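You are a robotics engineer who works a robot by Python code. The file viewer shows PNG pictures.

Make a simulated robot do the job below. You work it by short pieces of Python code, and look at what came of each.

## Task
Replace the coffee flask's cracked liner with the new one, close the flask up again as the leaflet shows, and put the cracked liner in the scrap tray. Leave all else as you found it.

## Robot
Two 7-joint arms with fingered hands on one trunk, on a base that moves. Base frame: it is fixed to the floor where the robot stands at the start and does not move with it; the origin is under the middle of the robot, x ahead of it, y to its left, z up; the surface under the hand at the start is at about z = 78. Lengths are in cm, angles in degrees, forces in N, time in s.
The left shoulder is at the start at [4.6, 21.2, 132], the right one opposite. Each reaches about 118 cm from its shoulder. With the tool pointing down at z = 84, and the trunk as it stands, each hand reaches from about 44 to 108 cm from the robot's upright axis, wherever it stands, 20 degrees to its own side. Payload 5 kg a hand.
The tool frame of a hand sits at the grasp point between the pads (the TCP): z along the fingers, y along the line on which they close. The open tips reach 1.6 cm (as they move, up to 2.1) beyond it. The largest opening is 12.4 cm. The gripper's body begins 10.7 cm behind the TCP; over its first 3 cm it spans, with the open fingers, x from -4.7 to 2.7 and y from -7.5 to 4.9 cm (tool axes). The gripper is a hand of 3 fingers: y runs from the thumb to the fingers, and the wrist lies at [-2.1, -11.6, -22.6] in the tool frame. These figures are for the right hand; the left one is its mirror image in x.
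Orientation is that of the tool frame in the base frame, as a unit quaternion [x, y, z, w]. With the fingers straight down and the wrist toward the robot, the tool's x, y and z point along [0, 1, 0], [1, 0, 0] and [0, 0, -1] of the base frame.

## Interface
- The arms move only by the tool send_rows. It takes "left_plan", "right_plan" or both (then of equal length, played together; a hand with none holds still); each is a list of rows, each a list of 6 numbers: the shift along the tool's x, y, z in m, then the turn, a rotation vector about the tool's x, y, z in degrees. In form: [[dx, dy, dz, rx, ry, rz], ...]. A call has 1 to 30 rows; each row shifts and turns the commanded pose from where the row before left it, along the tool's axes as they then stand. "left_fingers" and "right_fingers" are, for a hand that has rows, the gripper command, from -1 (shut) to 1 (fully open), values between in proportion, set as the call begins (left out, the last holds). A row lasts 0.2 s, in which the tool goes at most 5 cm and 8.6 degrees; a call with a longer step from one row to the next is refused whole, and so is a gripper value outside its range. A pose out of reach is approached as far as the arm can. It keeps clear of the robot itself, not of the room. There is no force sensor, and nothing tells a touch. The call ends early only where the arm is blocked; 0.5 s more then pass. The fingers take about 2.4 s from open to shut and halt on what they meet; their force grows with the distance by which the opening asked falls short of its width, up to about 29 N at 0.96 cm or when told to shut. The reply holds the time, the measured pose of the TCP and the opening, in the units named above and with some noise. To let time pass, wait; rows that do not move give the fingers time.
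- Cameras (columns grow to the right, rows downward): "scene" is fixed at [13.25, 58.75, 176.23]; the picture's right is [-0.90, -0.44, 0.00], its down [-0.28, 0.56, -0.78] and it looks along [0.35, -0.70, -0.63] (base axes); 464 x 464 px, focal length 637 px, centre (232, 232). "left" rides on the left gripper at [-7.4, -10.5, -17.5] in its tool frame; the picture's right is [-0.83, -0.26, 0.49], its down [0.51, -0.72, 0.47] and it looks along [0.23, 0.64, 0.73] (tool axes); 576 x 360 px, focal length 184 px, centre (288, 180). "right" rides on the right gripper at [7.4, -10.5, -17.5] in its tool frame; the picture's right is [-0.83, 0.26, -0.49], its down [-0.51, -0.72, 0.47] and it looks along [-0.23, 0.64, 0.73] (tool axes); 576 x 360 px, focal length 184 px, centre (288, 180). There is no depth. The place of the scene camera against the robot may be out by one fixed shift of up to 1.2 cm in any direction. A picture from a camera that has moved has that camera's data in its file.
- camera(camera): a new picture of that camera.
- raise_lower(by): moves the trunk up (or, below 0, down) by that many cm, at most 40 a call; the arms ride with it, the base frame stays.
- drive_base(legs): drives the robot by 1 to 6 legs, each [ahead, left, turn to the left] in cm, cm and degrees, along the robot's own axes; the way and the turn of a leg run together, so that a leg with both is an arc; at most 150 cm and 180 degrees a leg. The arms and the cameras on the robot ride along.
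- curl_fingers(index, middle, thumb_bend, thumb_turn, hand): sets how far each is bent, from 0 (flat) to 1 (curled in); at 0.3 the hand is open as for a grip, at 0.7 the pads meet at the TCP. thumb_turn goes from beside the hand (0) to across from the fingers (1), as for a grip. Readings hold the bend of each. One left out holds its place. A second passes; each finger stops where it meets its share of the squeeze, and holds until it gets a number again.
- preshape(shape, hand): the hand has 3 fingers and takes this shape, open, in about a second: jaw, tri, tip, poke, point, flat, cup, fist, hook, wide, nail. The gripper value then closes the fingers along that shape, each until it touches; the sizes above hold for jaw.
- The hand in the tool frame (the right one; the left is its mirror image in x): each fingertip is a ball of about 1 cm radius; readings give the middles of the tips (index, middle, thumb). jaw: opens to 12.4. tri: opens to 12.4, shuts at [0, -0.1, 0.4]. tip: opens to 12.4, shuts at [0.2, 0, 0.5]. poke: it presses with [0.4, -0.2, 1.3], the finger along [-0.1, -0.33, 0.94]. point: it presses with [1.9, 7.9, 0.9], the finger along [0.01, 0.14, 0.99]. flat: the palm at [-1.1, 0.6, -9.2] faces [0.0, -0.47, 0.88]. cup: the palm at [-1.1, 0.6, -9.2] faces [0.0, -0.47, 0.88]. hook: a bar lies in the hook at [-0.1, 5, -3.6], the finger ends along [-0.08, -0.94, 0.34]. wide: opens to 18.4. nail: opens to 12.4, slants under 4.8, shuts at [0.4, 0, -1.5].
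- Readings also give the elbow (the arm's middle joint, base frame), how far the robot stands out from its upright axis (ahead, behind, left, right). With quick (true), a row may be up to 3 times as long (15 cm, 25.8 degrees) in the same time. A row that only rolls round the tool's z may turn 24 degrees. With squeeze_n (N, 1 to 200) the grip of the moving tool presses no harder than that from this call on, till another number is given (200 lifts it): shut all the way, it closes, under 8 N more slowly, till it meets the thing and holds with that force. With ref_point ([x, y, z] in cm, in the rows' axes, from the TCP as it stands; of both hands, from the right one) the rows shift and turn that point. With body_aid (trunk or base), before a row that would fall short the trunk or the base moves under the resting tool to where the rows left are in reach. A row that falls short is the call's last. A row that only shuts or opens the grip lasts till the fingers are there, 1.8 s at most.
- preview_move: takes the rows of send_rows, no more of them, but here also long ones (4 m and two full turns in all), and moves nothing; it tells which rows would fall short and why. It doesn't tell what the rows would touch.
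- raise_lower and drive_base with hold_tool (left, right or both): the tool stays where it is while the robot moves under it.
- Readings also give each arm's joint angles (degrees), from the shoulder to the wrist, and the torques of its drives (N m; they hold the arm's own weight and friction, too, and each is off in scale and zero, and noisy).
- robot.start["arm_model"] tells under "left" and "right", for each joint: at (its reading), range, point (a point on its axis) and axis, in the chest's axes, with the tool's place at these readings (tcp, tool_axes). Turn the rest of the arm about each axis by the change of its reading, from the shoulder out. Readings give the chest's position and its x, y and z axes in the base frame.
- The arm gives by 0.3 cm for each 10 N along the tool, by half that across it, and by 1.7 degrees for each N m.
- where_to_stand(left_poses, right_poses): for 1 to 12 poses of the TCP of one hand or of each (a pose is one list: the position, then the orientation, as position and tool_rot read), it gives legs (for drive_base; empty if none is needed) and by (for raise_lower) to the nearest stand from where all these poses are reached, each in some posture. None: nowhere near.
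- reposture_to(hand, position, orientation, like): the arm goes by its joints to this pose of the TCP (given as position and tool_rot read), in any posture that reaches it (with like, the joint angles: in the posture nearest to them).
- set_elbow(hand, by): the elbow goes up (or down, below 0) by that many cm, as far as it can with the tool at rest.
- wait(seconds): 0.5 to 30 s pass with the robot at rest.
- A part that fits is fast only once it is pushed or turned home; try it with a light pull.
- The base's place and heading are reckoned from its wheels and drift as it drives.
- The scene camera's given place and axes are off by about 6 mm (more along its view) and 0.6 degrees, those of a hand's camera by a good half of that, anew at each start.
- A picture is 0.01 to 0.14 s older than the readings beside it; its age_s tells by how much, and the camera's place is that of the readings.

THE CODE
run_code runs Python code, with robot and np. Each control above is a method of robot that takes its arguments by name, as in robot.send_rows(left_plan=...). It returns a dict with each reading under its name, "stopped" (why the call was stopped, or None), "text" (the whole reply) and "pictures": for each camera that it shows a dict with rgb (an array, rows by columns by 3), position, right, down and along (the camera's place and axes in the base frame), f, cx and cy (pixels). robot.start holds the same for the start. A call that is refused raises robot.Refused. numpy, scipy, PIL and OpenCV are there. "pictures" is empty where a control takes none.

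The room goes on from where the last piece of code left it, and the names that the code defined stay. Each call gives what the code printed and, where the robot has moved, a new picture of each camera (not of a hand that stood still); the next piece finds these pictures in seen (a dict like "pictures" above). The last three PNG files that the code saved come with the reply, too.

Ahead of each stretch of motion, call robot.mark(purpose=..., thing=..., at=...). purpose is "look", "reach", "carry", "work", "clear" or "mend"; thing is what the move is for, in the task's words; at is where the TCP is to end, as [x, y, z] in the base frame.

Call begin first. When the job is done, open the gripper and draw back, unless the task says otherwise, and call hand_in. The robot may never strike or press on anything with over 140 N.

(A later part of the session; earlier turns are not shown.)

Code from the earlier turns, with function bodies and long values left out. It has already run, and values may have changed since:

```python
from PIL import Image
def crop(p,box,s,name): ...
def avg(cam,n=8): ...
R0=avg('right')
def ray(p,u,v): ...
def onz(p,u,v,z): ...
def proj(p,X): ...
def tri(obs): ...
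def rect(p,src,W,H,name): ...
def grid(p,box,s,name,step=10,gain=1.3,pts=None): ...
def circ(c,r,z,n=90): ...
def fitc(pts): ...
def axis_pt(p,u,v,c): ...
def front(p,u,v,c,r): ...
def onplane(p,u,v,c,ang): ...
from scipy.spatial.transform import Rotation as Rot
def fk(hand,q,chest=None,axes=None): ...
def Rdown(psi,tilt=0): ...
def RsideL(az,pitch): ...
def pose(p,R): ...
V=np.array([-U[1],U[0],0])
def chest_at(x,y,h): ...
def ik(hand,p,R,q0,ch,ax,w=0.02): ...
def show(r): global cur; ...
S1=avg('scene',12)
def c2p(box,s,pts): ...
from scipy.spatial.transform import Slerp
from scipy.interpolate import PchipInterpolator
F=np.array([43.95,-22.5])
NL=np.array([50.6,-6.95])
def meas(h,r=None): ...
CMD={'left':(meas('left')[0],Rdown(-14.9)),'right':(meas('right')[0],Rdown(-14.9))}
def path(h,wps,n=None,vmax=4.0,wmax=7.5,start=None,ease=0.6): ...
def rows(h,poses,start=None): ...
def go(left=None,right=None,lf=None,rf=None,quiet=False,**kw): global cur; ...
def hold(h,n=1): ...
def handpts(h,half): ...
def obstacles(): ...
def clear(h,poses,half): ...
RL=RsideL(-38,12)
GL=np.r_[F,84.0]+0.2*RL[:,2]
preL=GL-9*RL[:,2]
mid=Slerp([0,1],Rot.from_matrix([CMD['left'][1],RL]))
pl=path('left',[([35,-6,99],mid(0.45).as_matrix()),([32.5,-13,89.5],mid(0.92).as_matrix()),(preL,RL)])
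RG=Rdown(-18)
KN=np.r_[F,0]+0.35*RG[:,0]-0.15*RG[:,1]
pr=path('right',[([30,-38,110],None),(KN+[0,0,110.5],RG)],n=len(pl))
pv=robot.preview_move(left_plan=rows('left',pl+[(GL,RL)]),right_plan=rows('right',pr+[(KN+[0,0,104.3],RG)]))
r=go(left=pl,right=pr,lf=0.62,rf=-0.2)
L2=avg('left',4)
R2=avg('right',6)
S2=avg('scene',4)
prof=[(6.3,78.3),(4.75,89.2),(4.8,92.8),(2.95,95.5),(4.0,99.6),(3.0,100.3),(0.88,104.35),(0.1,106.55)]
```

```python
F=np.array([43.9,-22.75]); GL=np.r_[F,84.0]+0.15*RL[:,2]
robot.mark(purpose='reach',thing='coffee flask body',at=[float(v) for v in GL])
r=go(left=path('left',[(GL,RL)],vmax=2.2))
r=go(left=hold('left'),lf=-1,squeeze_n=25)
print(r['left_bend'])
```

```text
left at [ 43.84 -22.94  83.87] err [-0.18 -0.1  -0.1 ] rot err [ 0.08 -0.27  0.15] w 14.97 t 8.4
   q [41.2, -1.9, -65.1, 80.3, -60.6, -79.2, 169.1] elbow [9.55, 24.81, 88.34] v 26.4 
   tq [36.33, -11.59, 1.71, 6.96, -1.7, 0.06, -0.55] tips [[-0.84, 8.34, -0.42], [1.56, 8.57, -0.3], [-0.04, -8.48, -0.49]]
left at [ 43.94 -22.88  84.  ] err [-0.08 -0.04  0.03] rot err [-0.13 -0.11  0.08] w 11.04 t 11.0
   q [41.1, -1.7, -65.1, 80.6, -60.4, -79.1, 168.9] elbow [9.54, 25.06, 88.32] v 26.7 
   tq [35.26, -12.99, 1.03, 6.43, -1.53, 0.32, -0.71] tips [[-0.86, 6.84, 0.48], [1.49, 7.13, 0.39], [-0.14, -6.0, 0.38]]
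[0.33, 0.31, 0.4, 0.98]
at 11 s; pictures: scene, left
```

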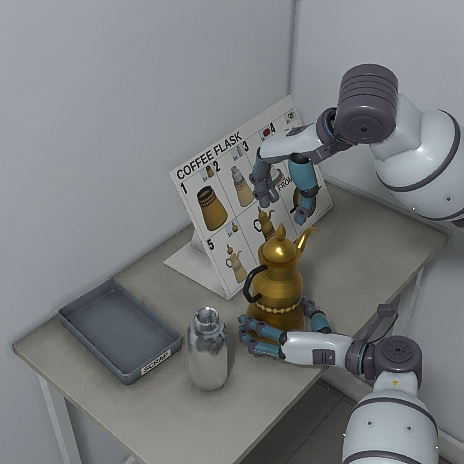

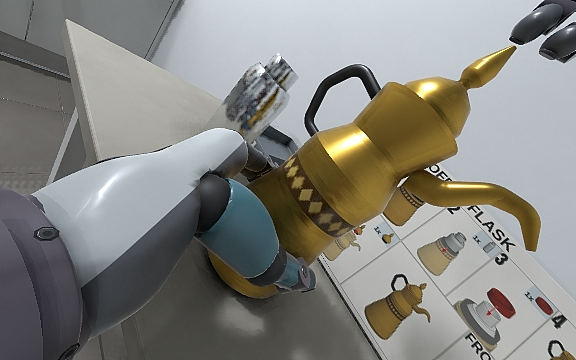

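```python
L3=avg('left',4);R3=avg('right',6);S3=avg('scene',4)
grid(L3,(200,20,560,320),3.5,'a.png',gain=1.2,pts=[('red',proj(L3,circ(F,r,z,60))) for r,z in prof])
grid(R3,(130,160,330,300),6,'b.png',gain=1.3,pts=[('red',proj(R3,circ(F,r,z,40))) for r,z in prof])
a=np.concatenate([S2['rgb'][215:365,230:330],S3['rgb'][215:365,230:330],np.clip(128+3*(S3['rgb']-S2['rgb']),0,255)[215:365,230:330]],1)
Image.fromarray(a.astype(np.uint8)).resize((1500,750),Image.BICUBIC).save('c.png')
```

```text
at 11 s; pictures: a.png, b.png, c.png
```

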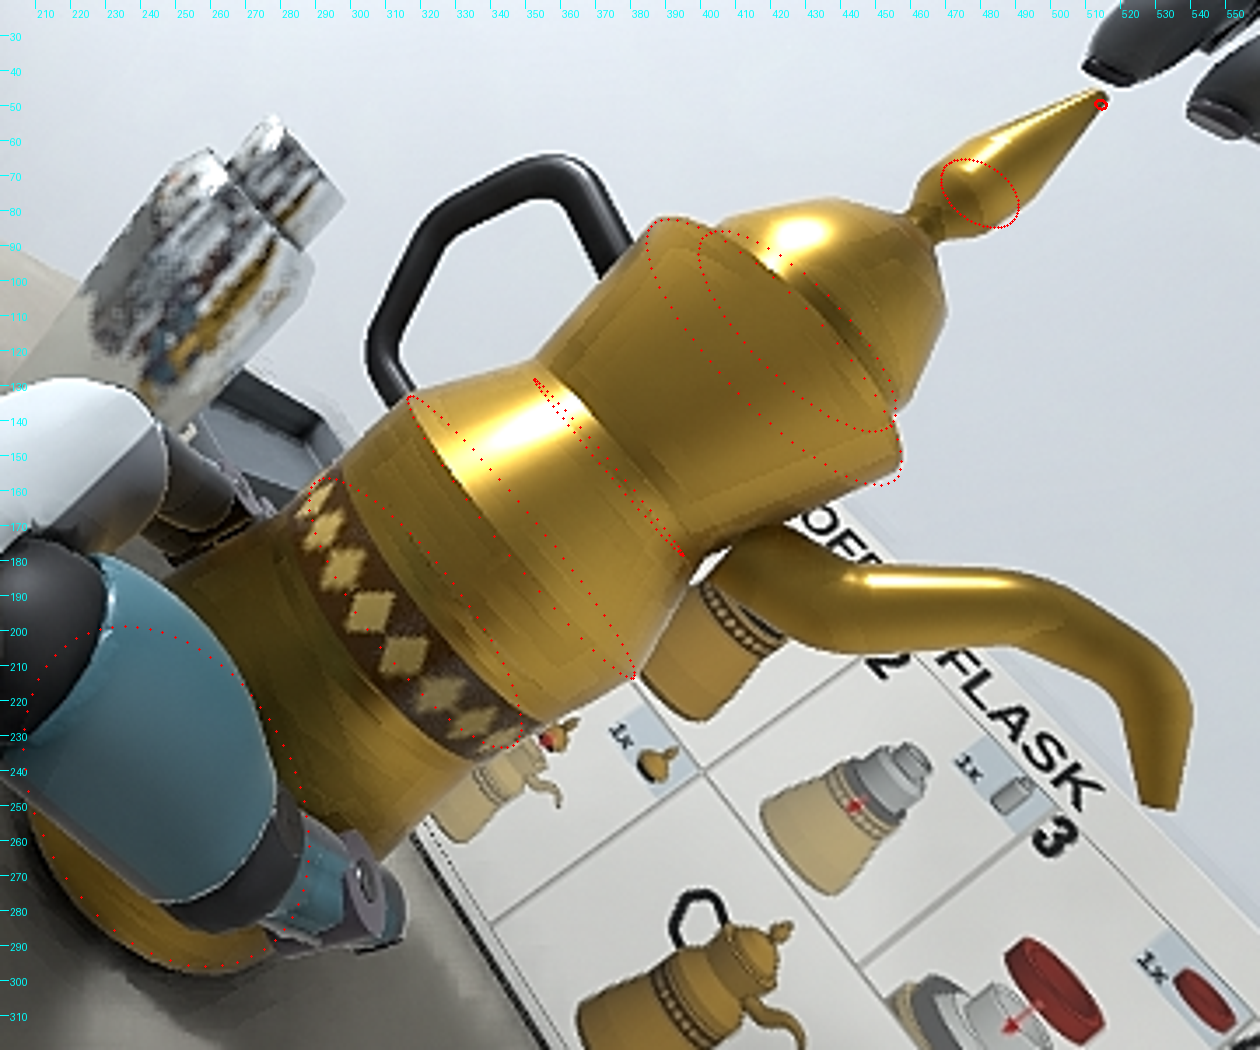

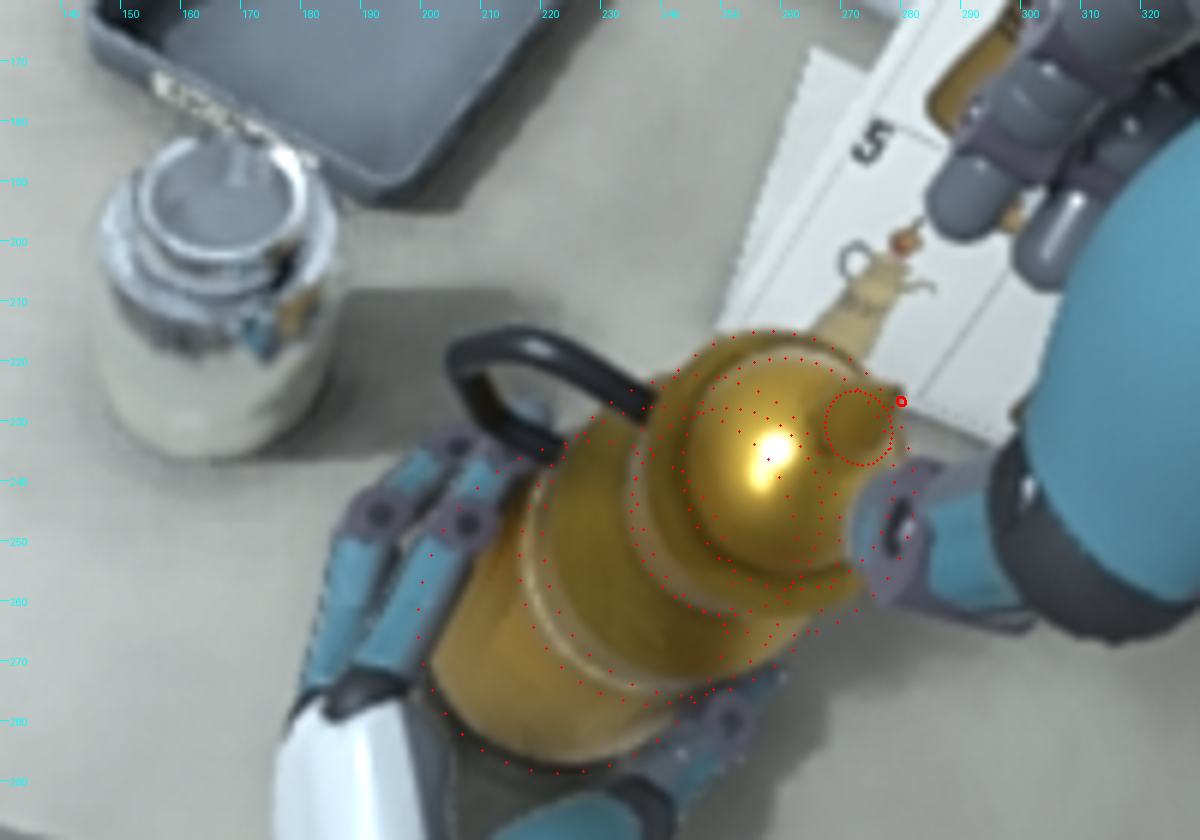

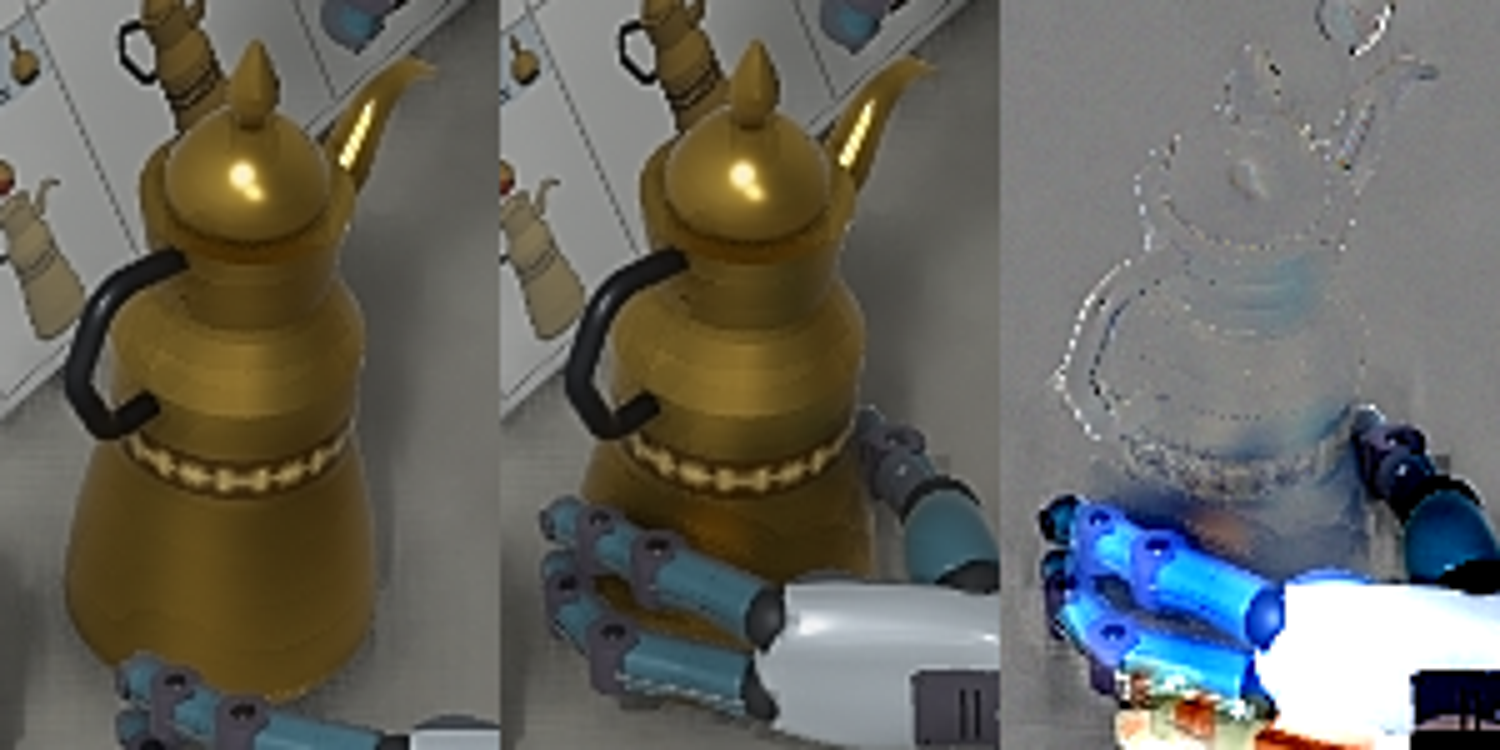

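```python
F=np.array([44.1,-22.6])
KN=np.r_[F,104.3]+0.35*RG[:,0]-0.15*RG[:,1]
robot.mark(purpose='reach',thing='stopper',at=[float(v) for v in KN])
r=go(right=path('right',[(KN+[0,0,3],RG),(KN,RG)],vmax=1.8))
r=go(right=hold('right'),rf=-1,squeeze_n=22)
L4=avg('left',2)
robot.mark(purpose='work',thing='stopper',at=[float(v) for v in KN+[0,0,1.2]])
r=go(right=path('right',[(KN+[0,0,1.2],RG)],n=3))
L5=avg('left',2)
a=np.concatenate([L4['rgb'][0:280,280:576],L5['rgb'][0:280,280:576]],1)
Image.fromarray(np.clip(a*1.2,0,255).astype(np.uint8)).resize((592*3,840),Image.BICUBIC).save('a.png')
```

```text
right at [ 43.96 -22.06 104.33] err [-0.11  0.16  0.03] rot err [0.09 0.07 0.43] w 4.94 t 12.2
   q [55.3, 33.5, -25.9, 117.8, 28.9, -100.9, 38.2] elbow [0.52, -37.34, 101.06] v -36.0 
   tq [34.68, 11.85, 13.74, 10.9, -0.88, 1.08, 0.26] tips [[0.84, 3.32, 0.44], [-1.5, 3.38, 0.43], [0.02, -3.59, 0.4]]
right at [ 43.93 -22.08 104.34] err [-0.14  0.14  0.04] rot err [-0.09 -0.07  0.18] w 0.43 t 14.5
   q [55.2, 33.6, -26.0, 118.0, 28.6, -100.8, 38.2] elbow [0.18, -37.66, 101.07] v -36.4 
   tq [35.08, 12.19, 14.63, 10.84, -0.84, 0.73, 0.31] tips [[0.89, 0.62, 0.49], [-1.58, 1.5, 0.46], [0.16, -1.26, 0.33]]
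right at [ 43.95 -22.22 105.26] err [-0.12  0.   -0.24] rot err [ 0.32 -0.05  0.34] w 0.39 t 15.5
   q [56.1, 33.5, -25.5, 118.0, 29.5, -101.7, 38.1] elbow [0.98, -37.47, 101.53] v -36.0 
   tq [38.68, 12.56, 16.9, 11.05, -1.39, 1.14, 0.25] tips [[0.94, 0.05, 0.32], [-1.61, 1.59, 0.6], [0.16, -0.95, 0.27]]
at 15 s; pictures: scene, right, a.png
```

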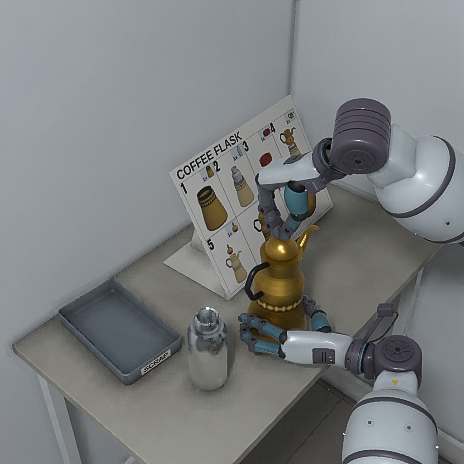

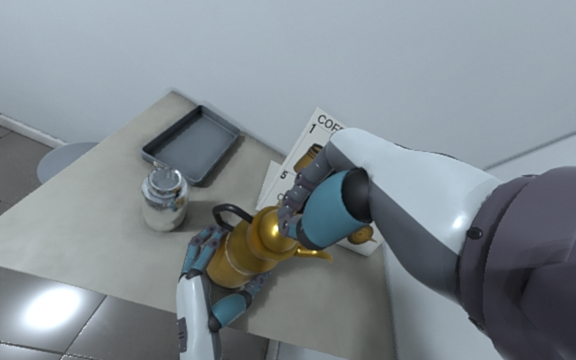

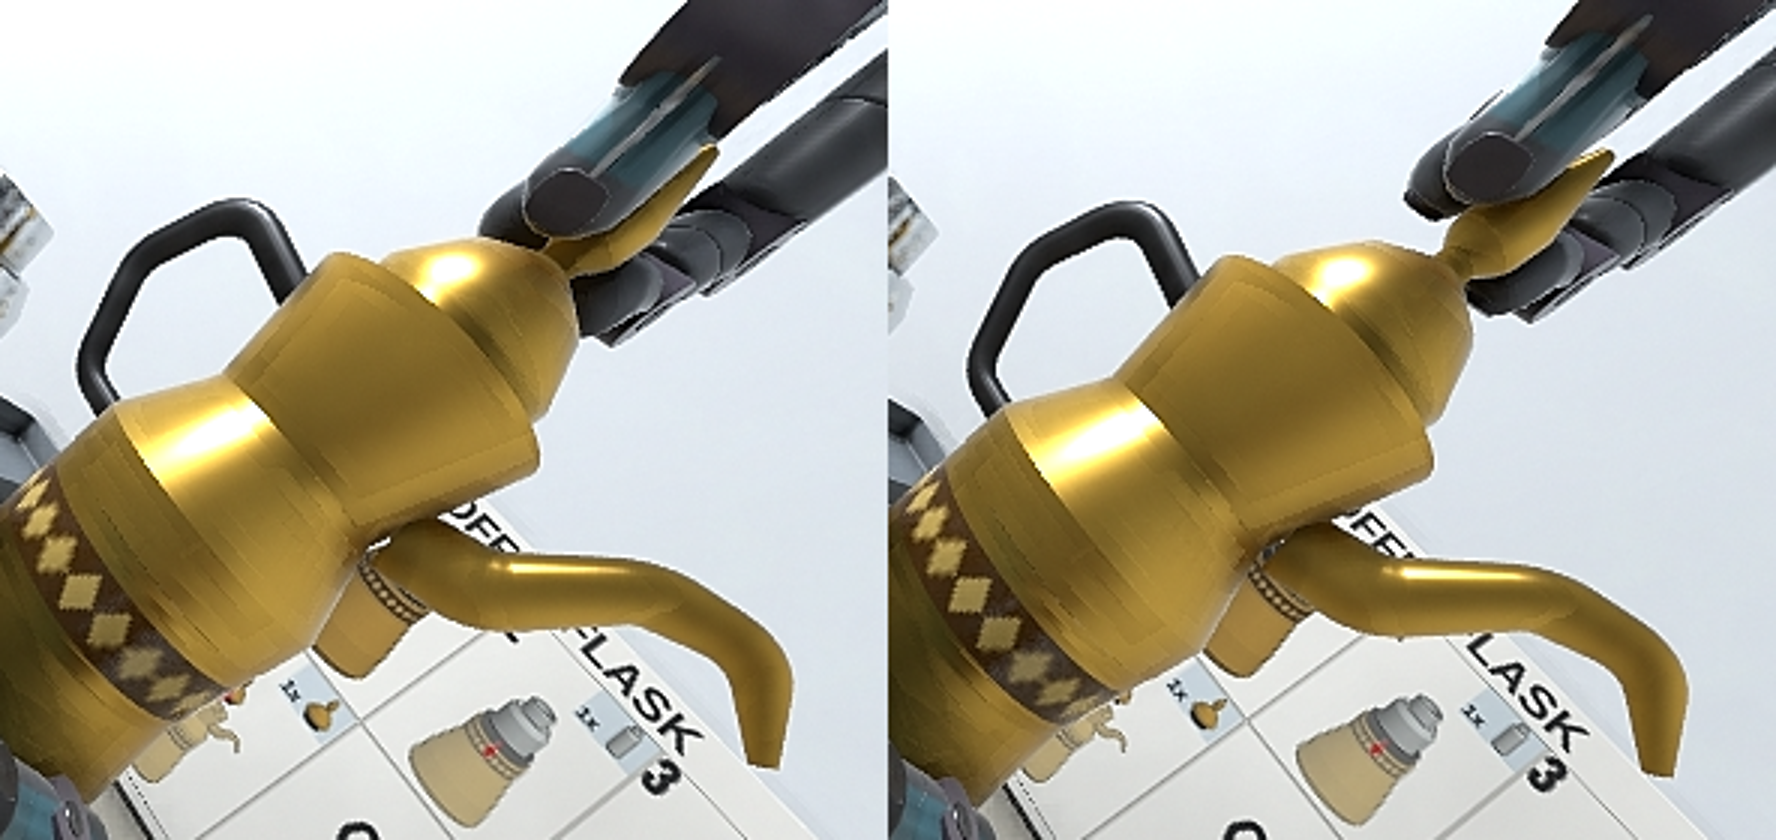

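```python
def tile(items,name,H=700,gain=1.3):
    ims=[]
    for p,box in items:
        im=Image.fromarray(np.clip(np.asarray(p['rgb'])*gain,0,255).astype(np.uint8)).crop(box)
        ims.append(im.resize((int(im.width*H/im.height),H),Image.BICUBIC))
    o=Image.new('RGB',(sum(i.width for i in ims),H));x=0
    for i in ims:o.paste(i,(x,0));x+=i.width
    o.save(name)
tile([(R0,(125,138,165,190)),(S2,(218,235,252,285)),(L3,(335,210,375,260))],'a.png')
tile([(L3,(365,215,410,260)),(L5,(470,240,576,330))],'b.png',gain=1.1)
R5=avg('right',4)
grid(R5,(230,170,340,280),9,'c.png')
```

```text
at 15 s; pictures: a.png, b.png, c.png
```

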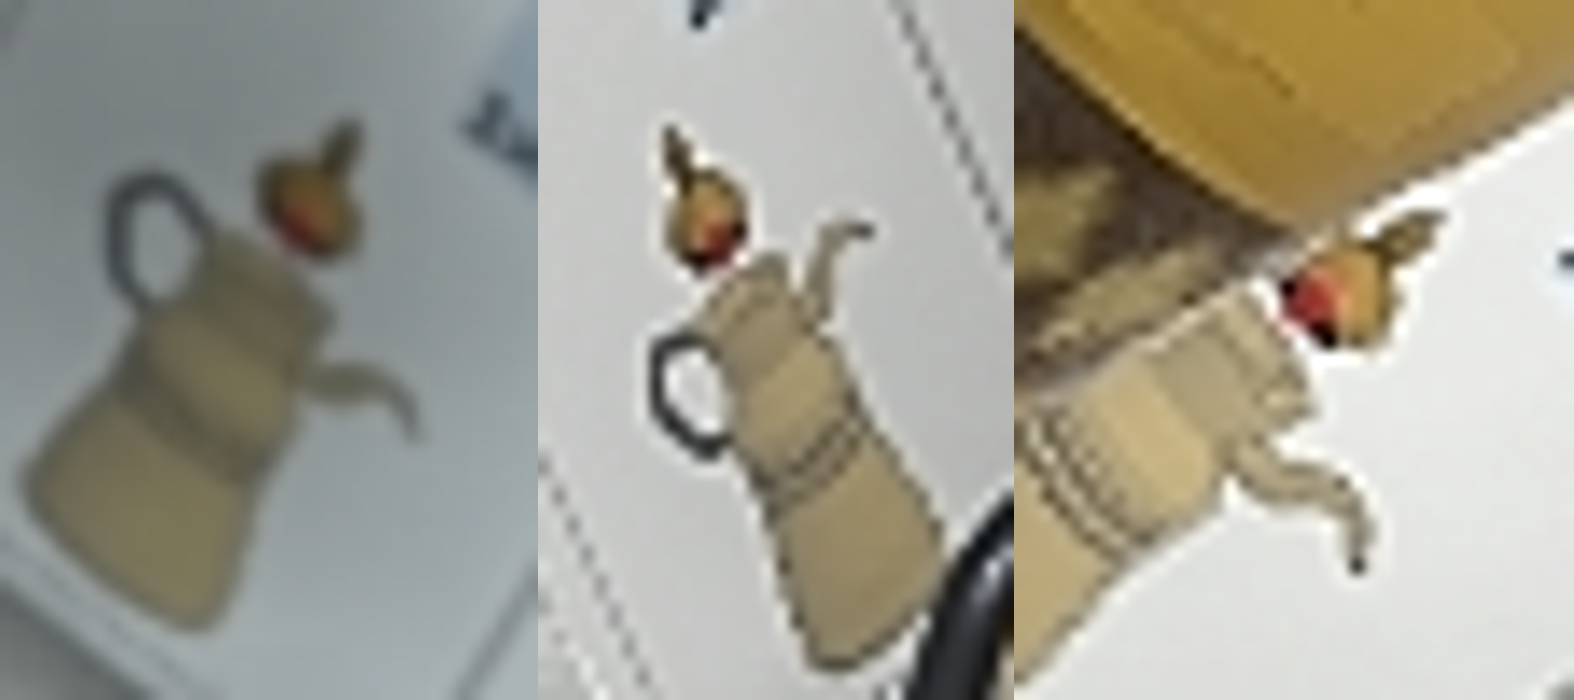

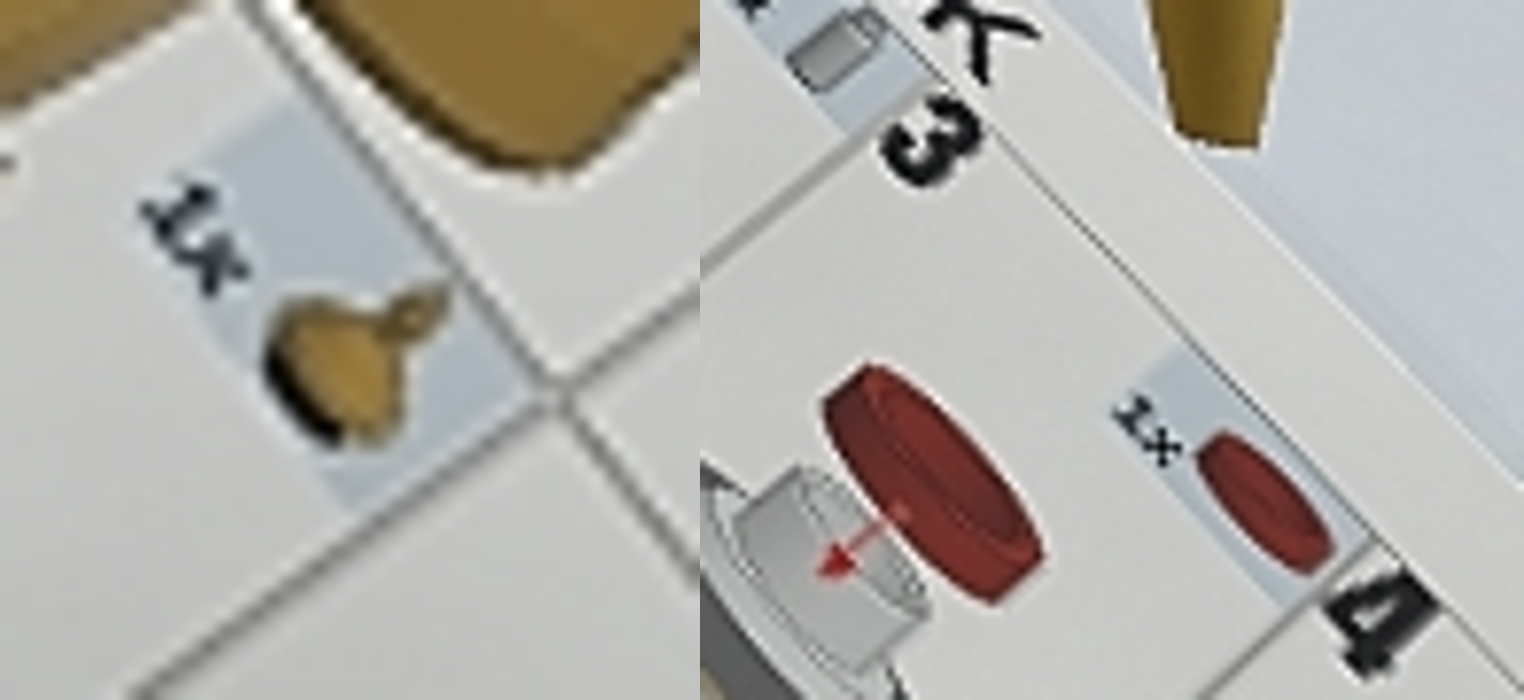

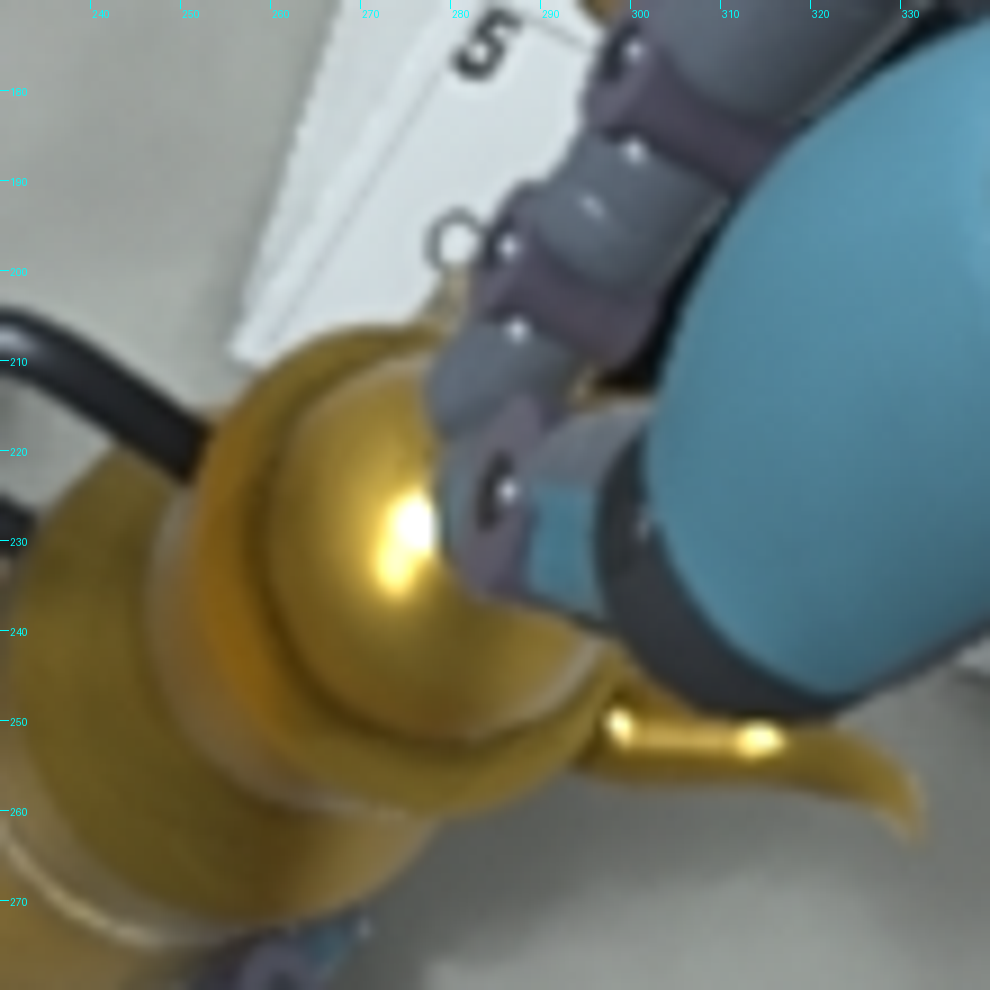

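```python
def redtile(items,name,H=400):
    ims=[];ims2=[]
    for p,(u,v),h in items:
        a=np.asarray(p['rgb'])[v-h:v+h,u-h:u+h].astype(float)
        red=(a[...,0]-a[...,1])-0.45*np.maximum(a[...,1]-a[...,2],0)
        ims.append(np.array(Image.fromarray(np.clip(a*1.4,0,255).astype(np.uint8)).resize((H,H),Image.NEAREST)))
        ims2.append(np.array(Image.fromarray(np.clip(red*3+30,0,255).astype(np.uint8)).resize((H,H),Image.NEAREST).convert('RGB')))
    Image.fromarray(np.concatenate([np.concatenate(ims,1),np.concatenate(ims2,1)],0)).save(name)
redtile([(R0,(219,148),10),(R0,(260,187),10),(R0,(148,154),10)],'a.png')
redtile([(S2,(241,186),8),(S2,(270,170),8),(S1,(290,139),8),(S2,(230,251),8)],'b.png')
redtile([(L3,(444,249),10),(L3,(492,312),10),(L3,(359,230),10),(L5,(359,230),10)],'c.png')
```

```text
at 15 s; pictures: a.png, b.png, c.png
```

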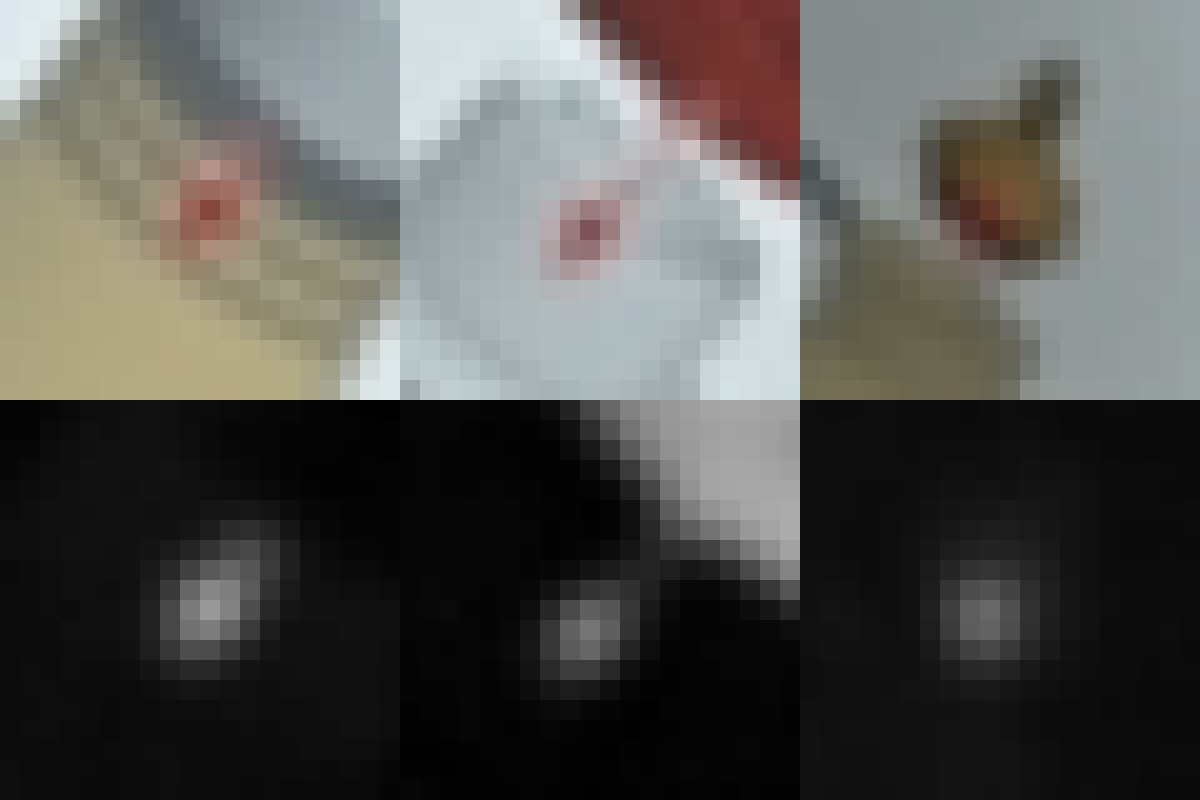

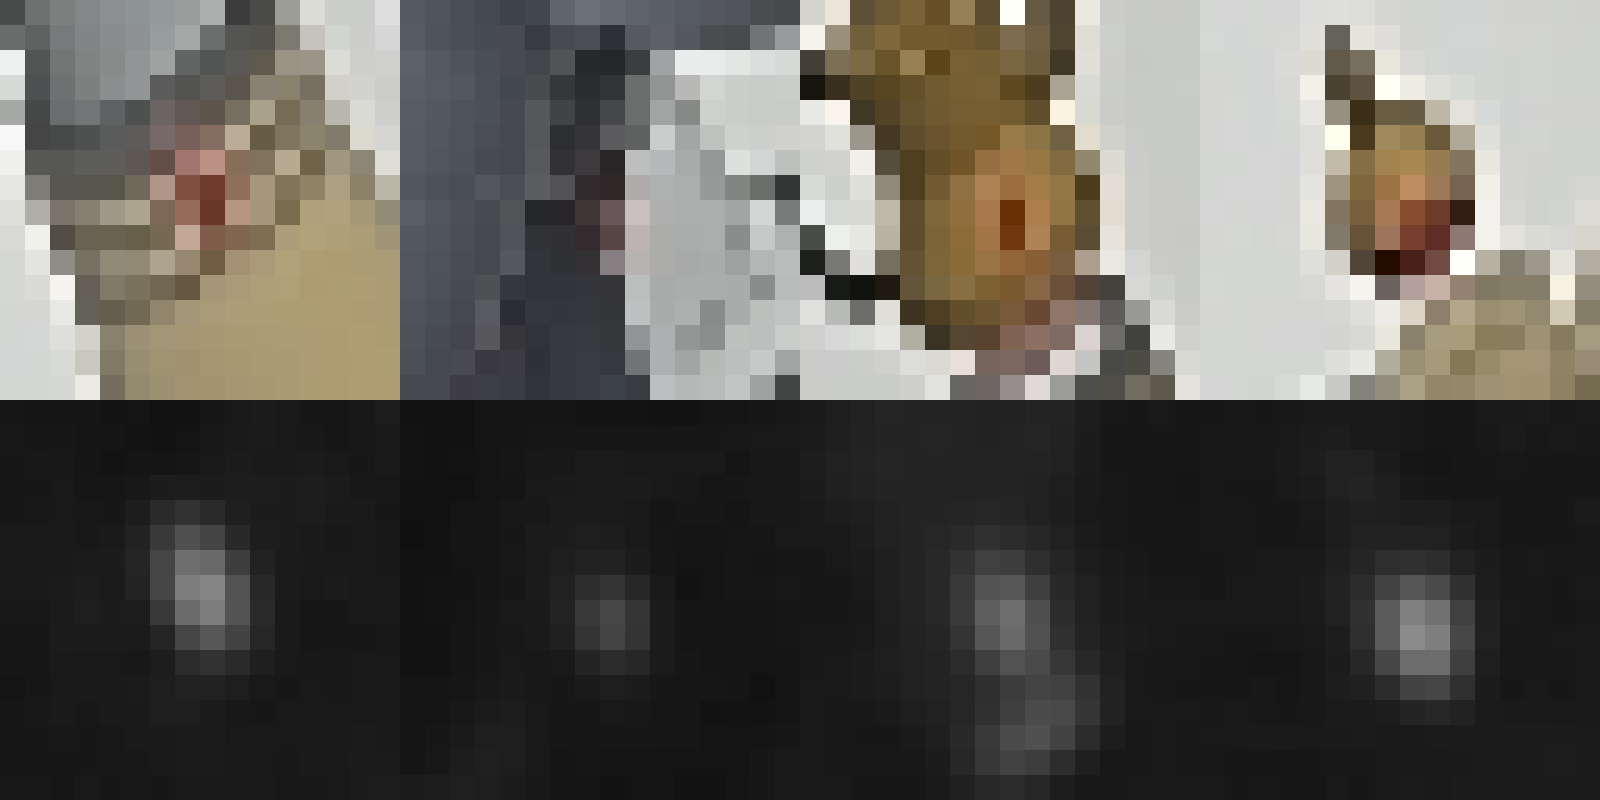

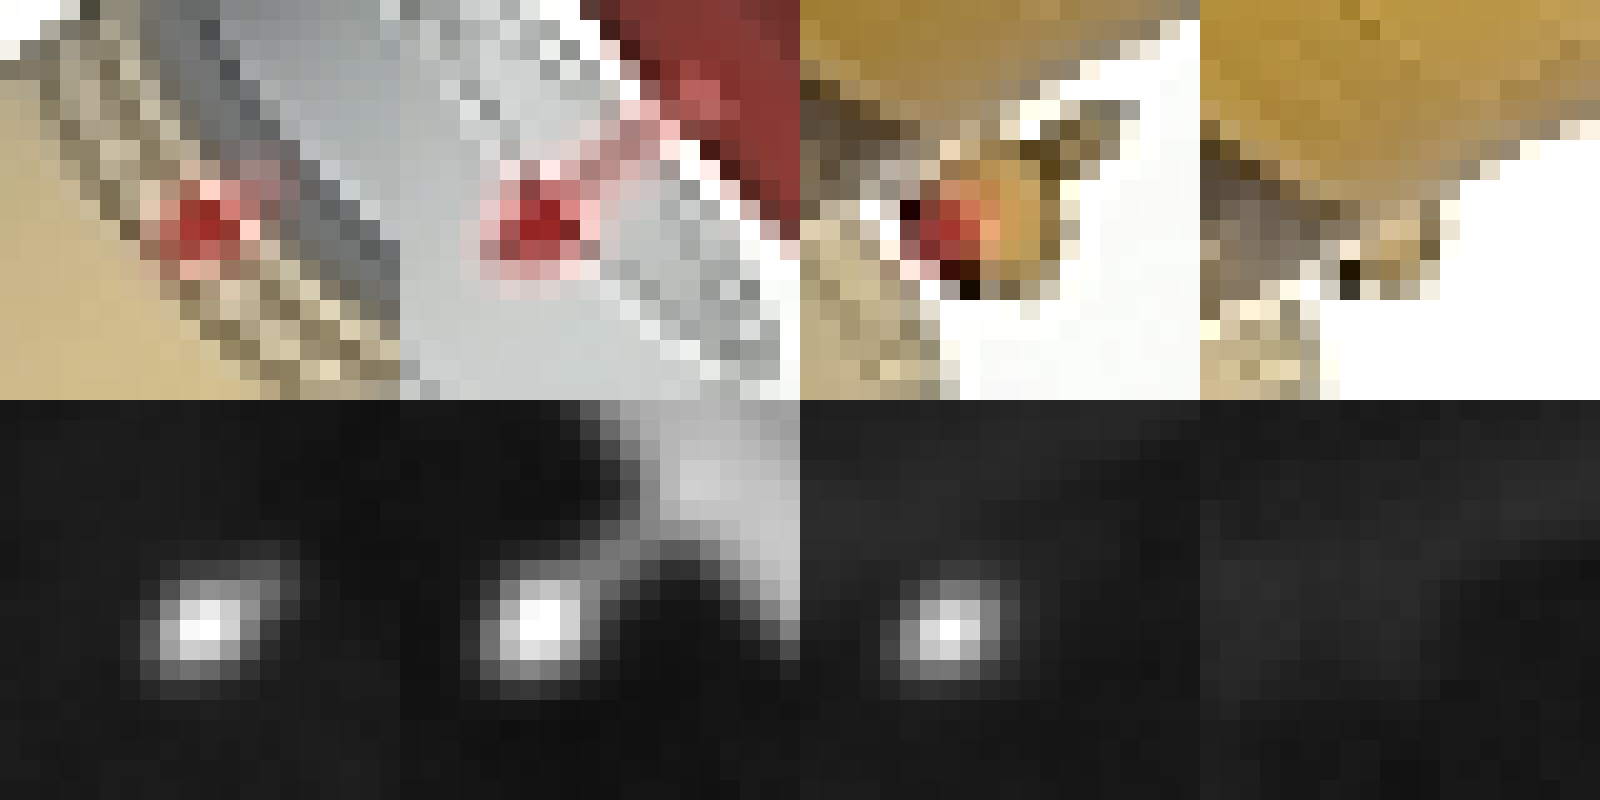

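```python
F=np.array([43.95,-22.78])
KN=np.r_[F,103.85]+0.3*RG[:,0]-0.1*RG[:,1]+[0.1,-0.12,0]
robot.mark(purpose='mend',thing='stopper',at=[float(v) for v in KN])
r=go(right=hold('right',2)+path('right',[(KN,RG)],n=3),rf=-0.45)
L6=avg('left',3);R6=avg('right',4)
grid(L6,(360,0,576,200),6,'a.png',gain=1.2,pts=[('red',proj(L6,circ(F,r_,z,60))) for r_,z in prof])
grid(R6,(230,170,340,280),9,'c.png',pts=[('red',proj(R6,circ(F,r_,z,60))) for r_,z in prof[4:]])
```

```text
right at [ 43.91 -22.49 103.74] err [-0.14  0.09 -0.11] rot err [0.09 0.07 0.43] w 3.33 t 17.9
   q [54.6, 33.9, -25.6, 117.7, 28.8, -100.1, 37.9] elbow [0.21, -37.77, 100.75] v -36.5 
   tq [33.67, 13.18, 14.47, 10.91, -0.81, 1.05, 0.36] tips [[0.8, 2.58, 0.55], [-1.64, 2.72, 0.51], [-0.01, -2.83, 0.43]]
at 18 s; pictures: scene, right, a.png, c.png
```

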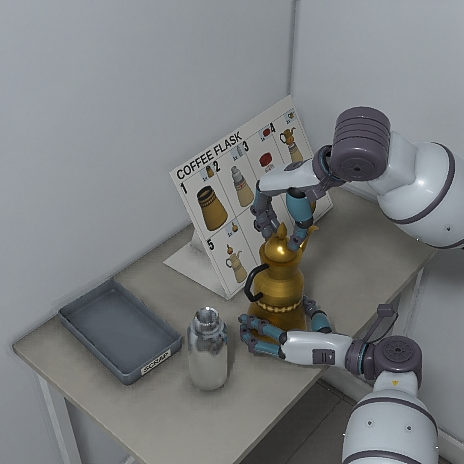

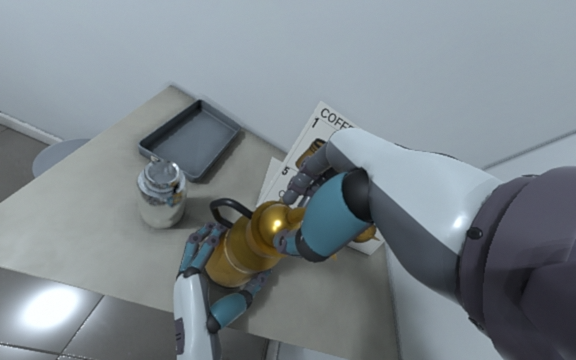

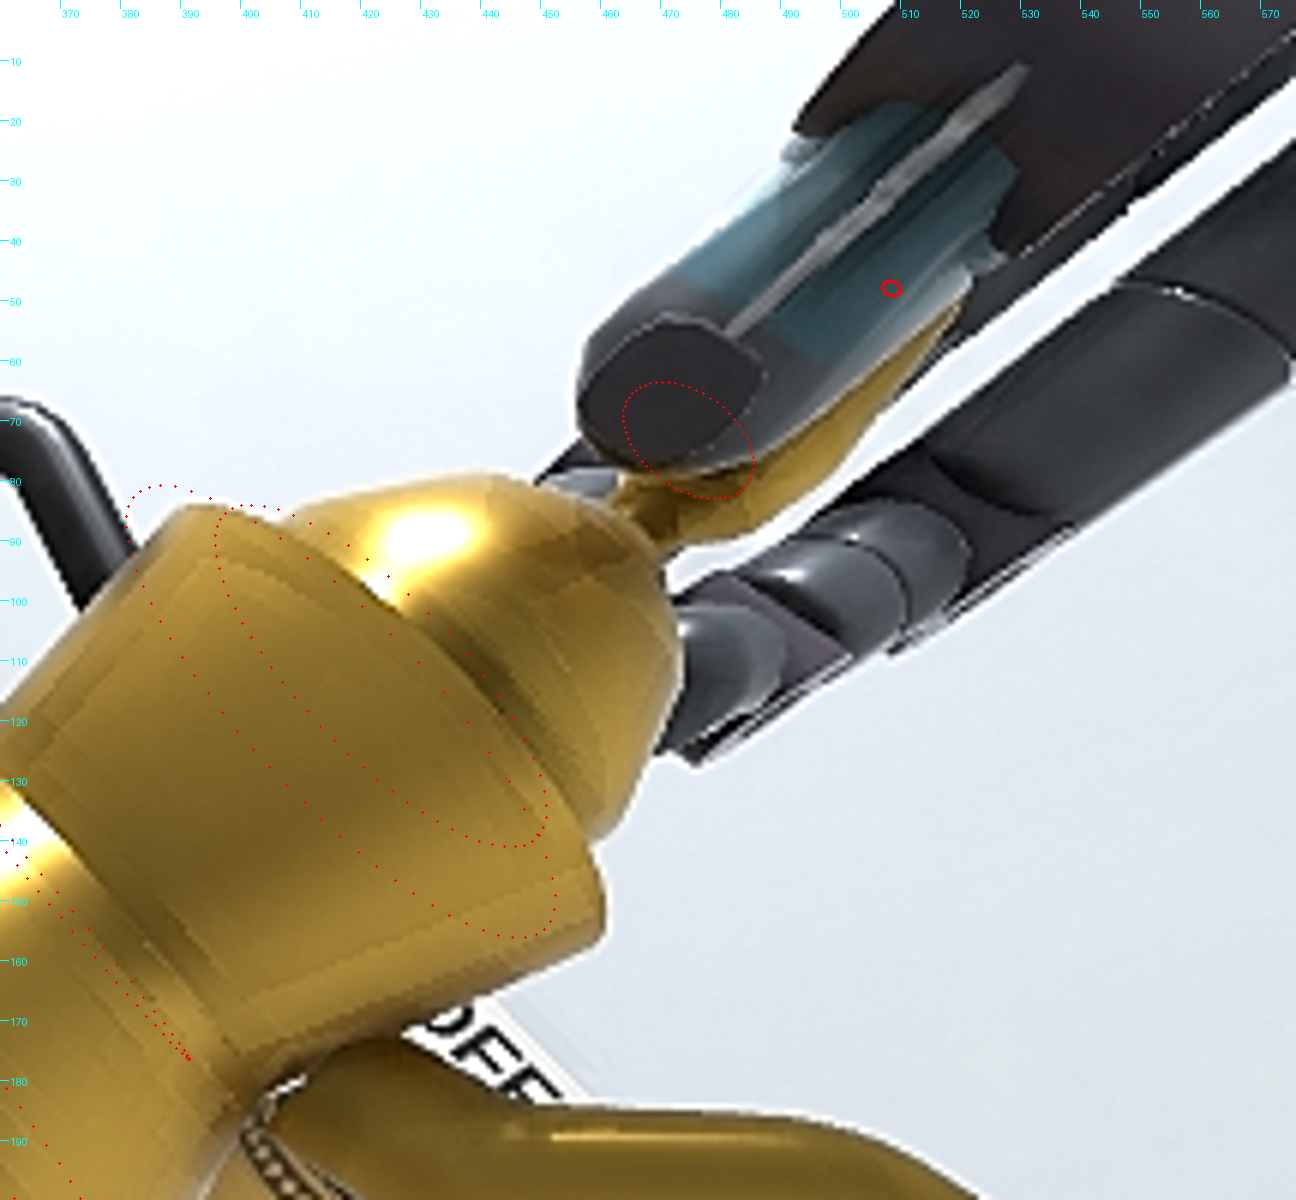

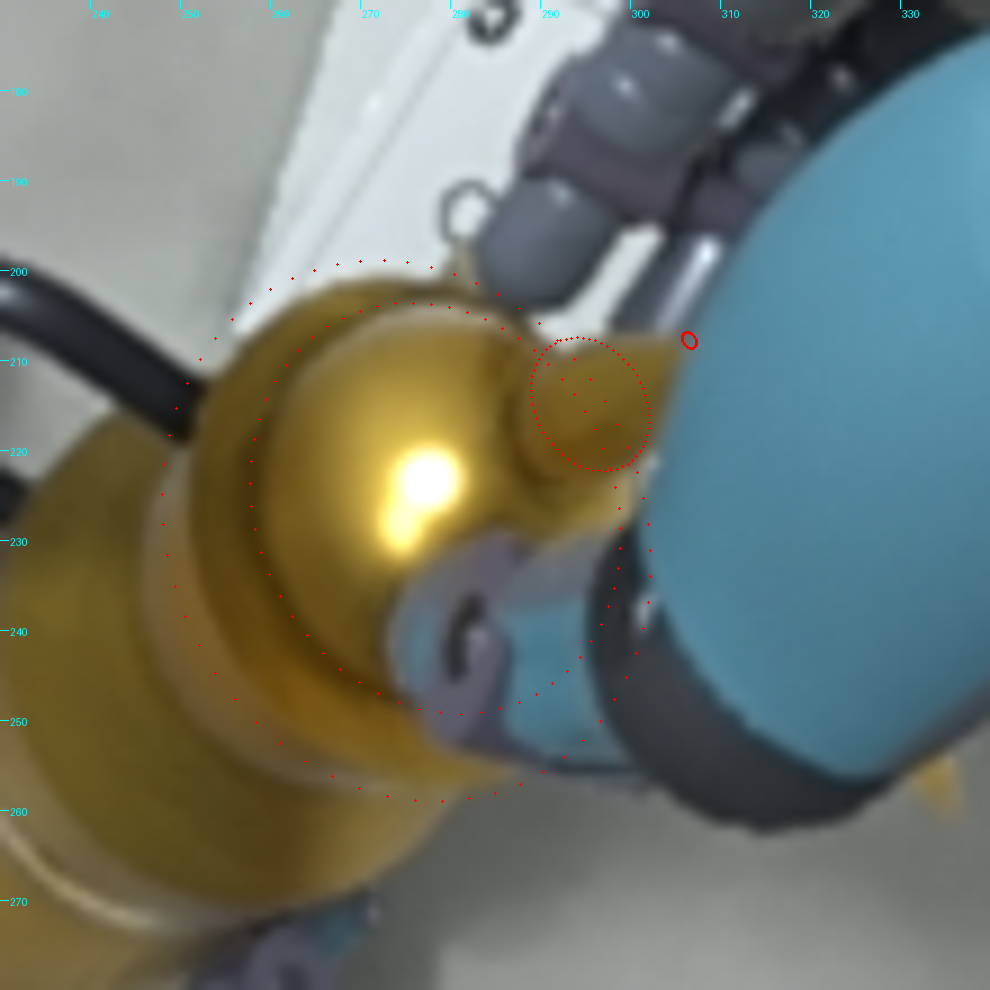

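```python
show(cur)
for p in (L3,L4,L5,L6): print(p['position'],np.round(p['along'],4),np.round(p['right'],4))
print(meas('left')[0]-CMD['left'][0],Rot.from_matrix(meas('left')[1]@CMD['left'][1].T).as_rotvec(degrees=True))
S6=avg('scene',4)
a=np.concatenate([S3['rgb'][215:365,230:330],S6['rgb'][215:365,230:330],np.clip(128+3*(S6['rgb']-S3['rgb']),0,255)[215:365,230:330]],1)
Image.fromarray(a.astype(np.uint8)).resize((1500,750),Image.BICUBIC).save('c.png')
Image.fromarray(np.clip(128+2*(L6['rgb']-L3['rgb']),0,255).astype(np.uint8)).resize((1440,900),Image.BICUBIC).save('a.png')
```

```text
t 17.9 stopped None
left [44.03, -23.02, 84.12] [0.253, 0.734, -0.204, 0.597] w 11.02 q [41.2, -1.8, -65.1, 80.5, -60.5, -79.1, 169.0] elbow [9.41, 25.03, 88.41] v 26.6 
   tq [33.67, -12.11, 1.48, 6.11, -1.29, -0.16, -0.46] tips [[-0.79, 6.82, 0.47], [1.51, 6.73, 0.54], [-0.08, -6.2, 0.35]]
right [43.91, -22.49, 103.74] [0.807, 0.591, 0.0, -0.001] w 3.33 q [54.6, 33.9, -25.6, 117.7, 28.8, -100.1, 37.9] elbow [0.21, -37.77, 100.75] v -36.5 
   tq [33.67, 13.18, 14.47, 10.91, -0.81, 1.05, 0.36] tips [[0.8, 2.58, 0.55], [-1.64, 2.72, 0.51], [-0.01, -2.83, 0.43]]
[-18.09, 15.29, -14.9] [77.3, 26.0, 28.5, 55.8] [-15.68, 14.53, 132.58]
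[ 25.13 -21.55  94.84] [ 0.92  0.1  -0.38] [ 0.35 -0.61  0.71]
[ 25.19 -21.7   95.04] [ 0.92  0.1  -0.37] [ 0.35 -0.61  0.71]
[ 25.26 -21.85  94.81] [ 0.92  0.1  -0.37] [ 0.35 -0.61  0.71]
[ 25.16 -21.89  94.92] [ 0.92  0.1  -0.38] [ 0.35 -0.61  0.71]
[ 0.01 -0.18  0.15] [-0.   -0.25  0.08]
at 18 s; pictures: c.png, a.png
```

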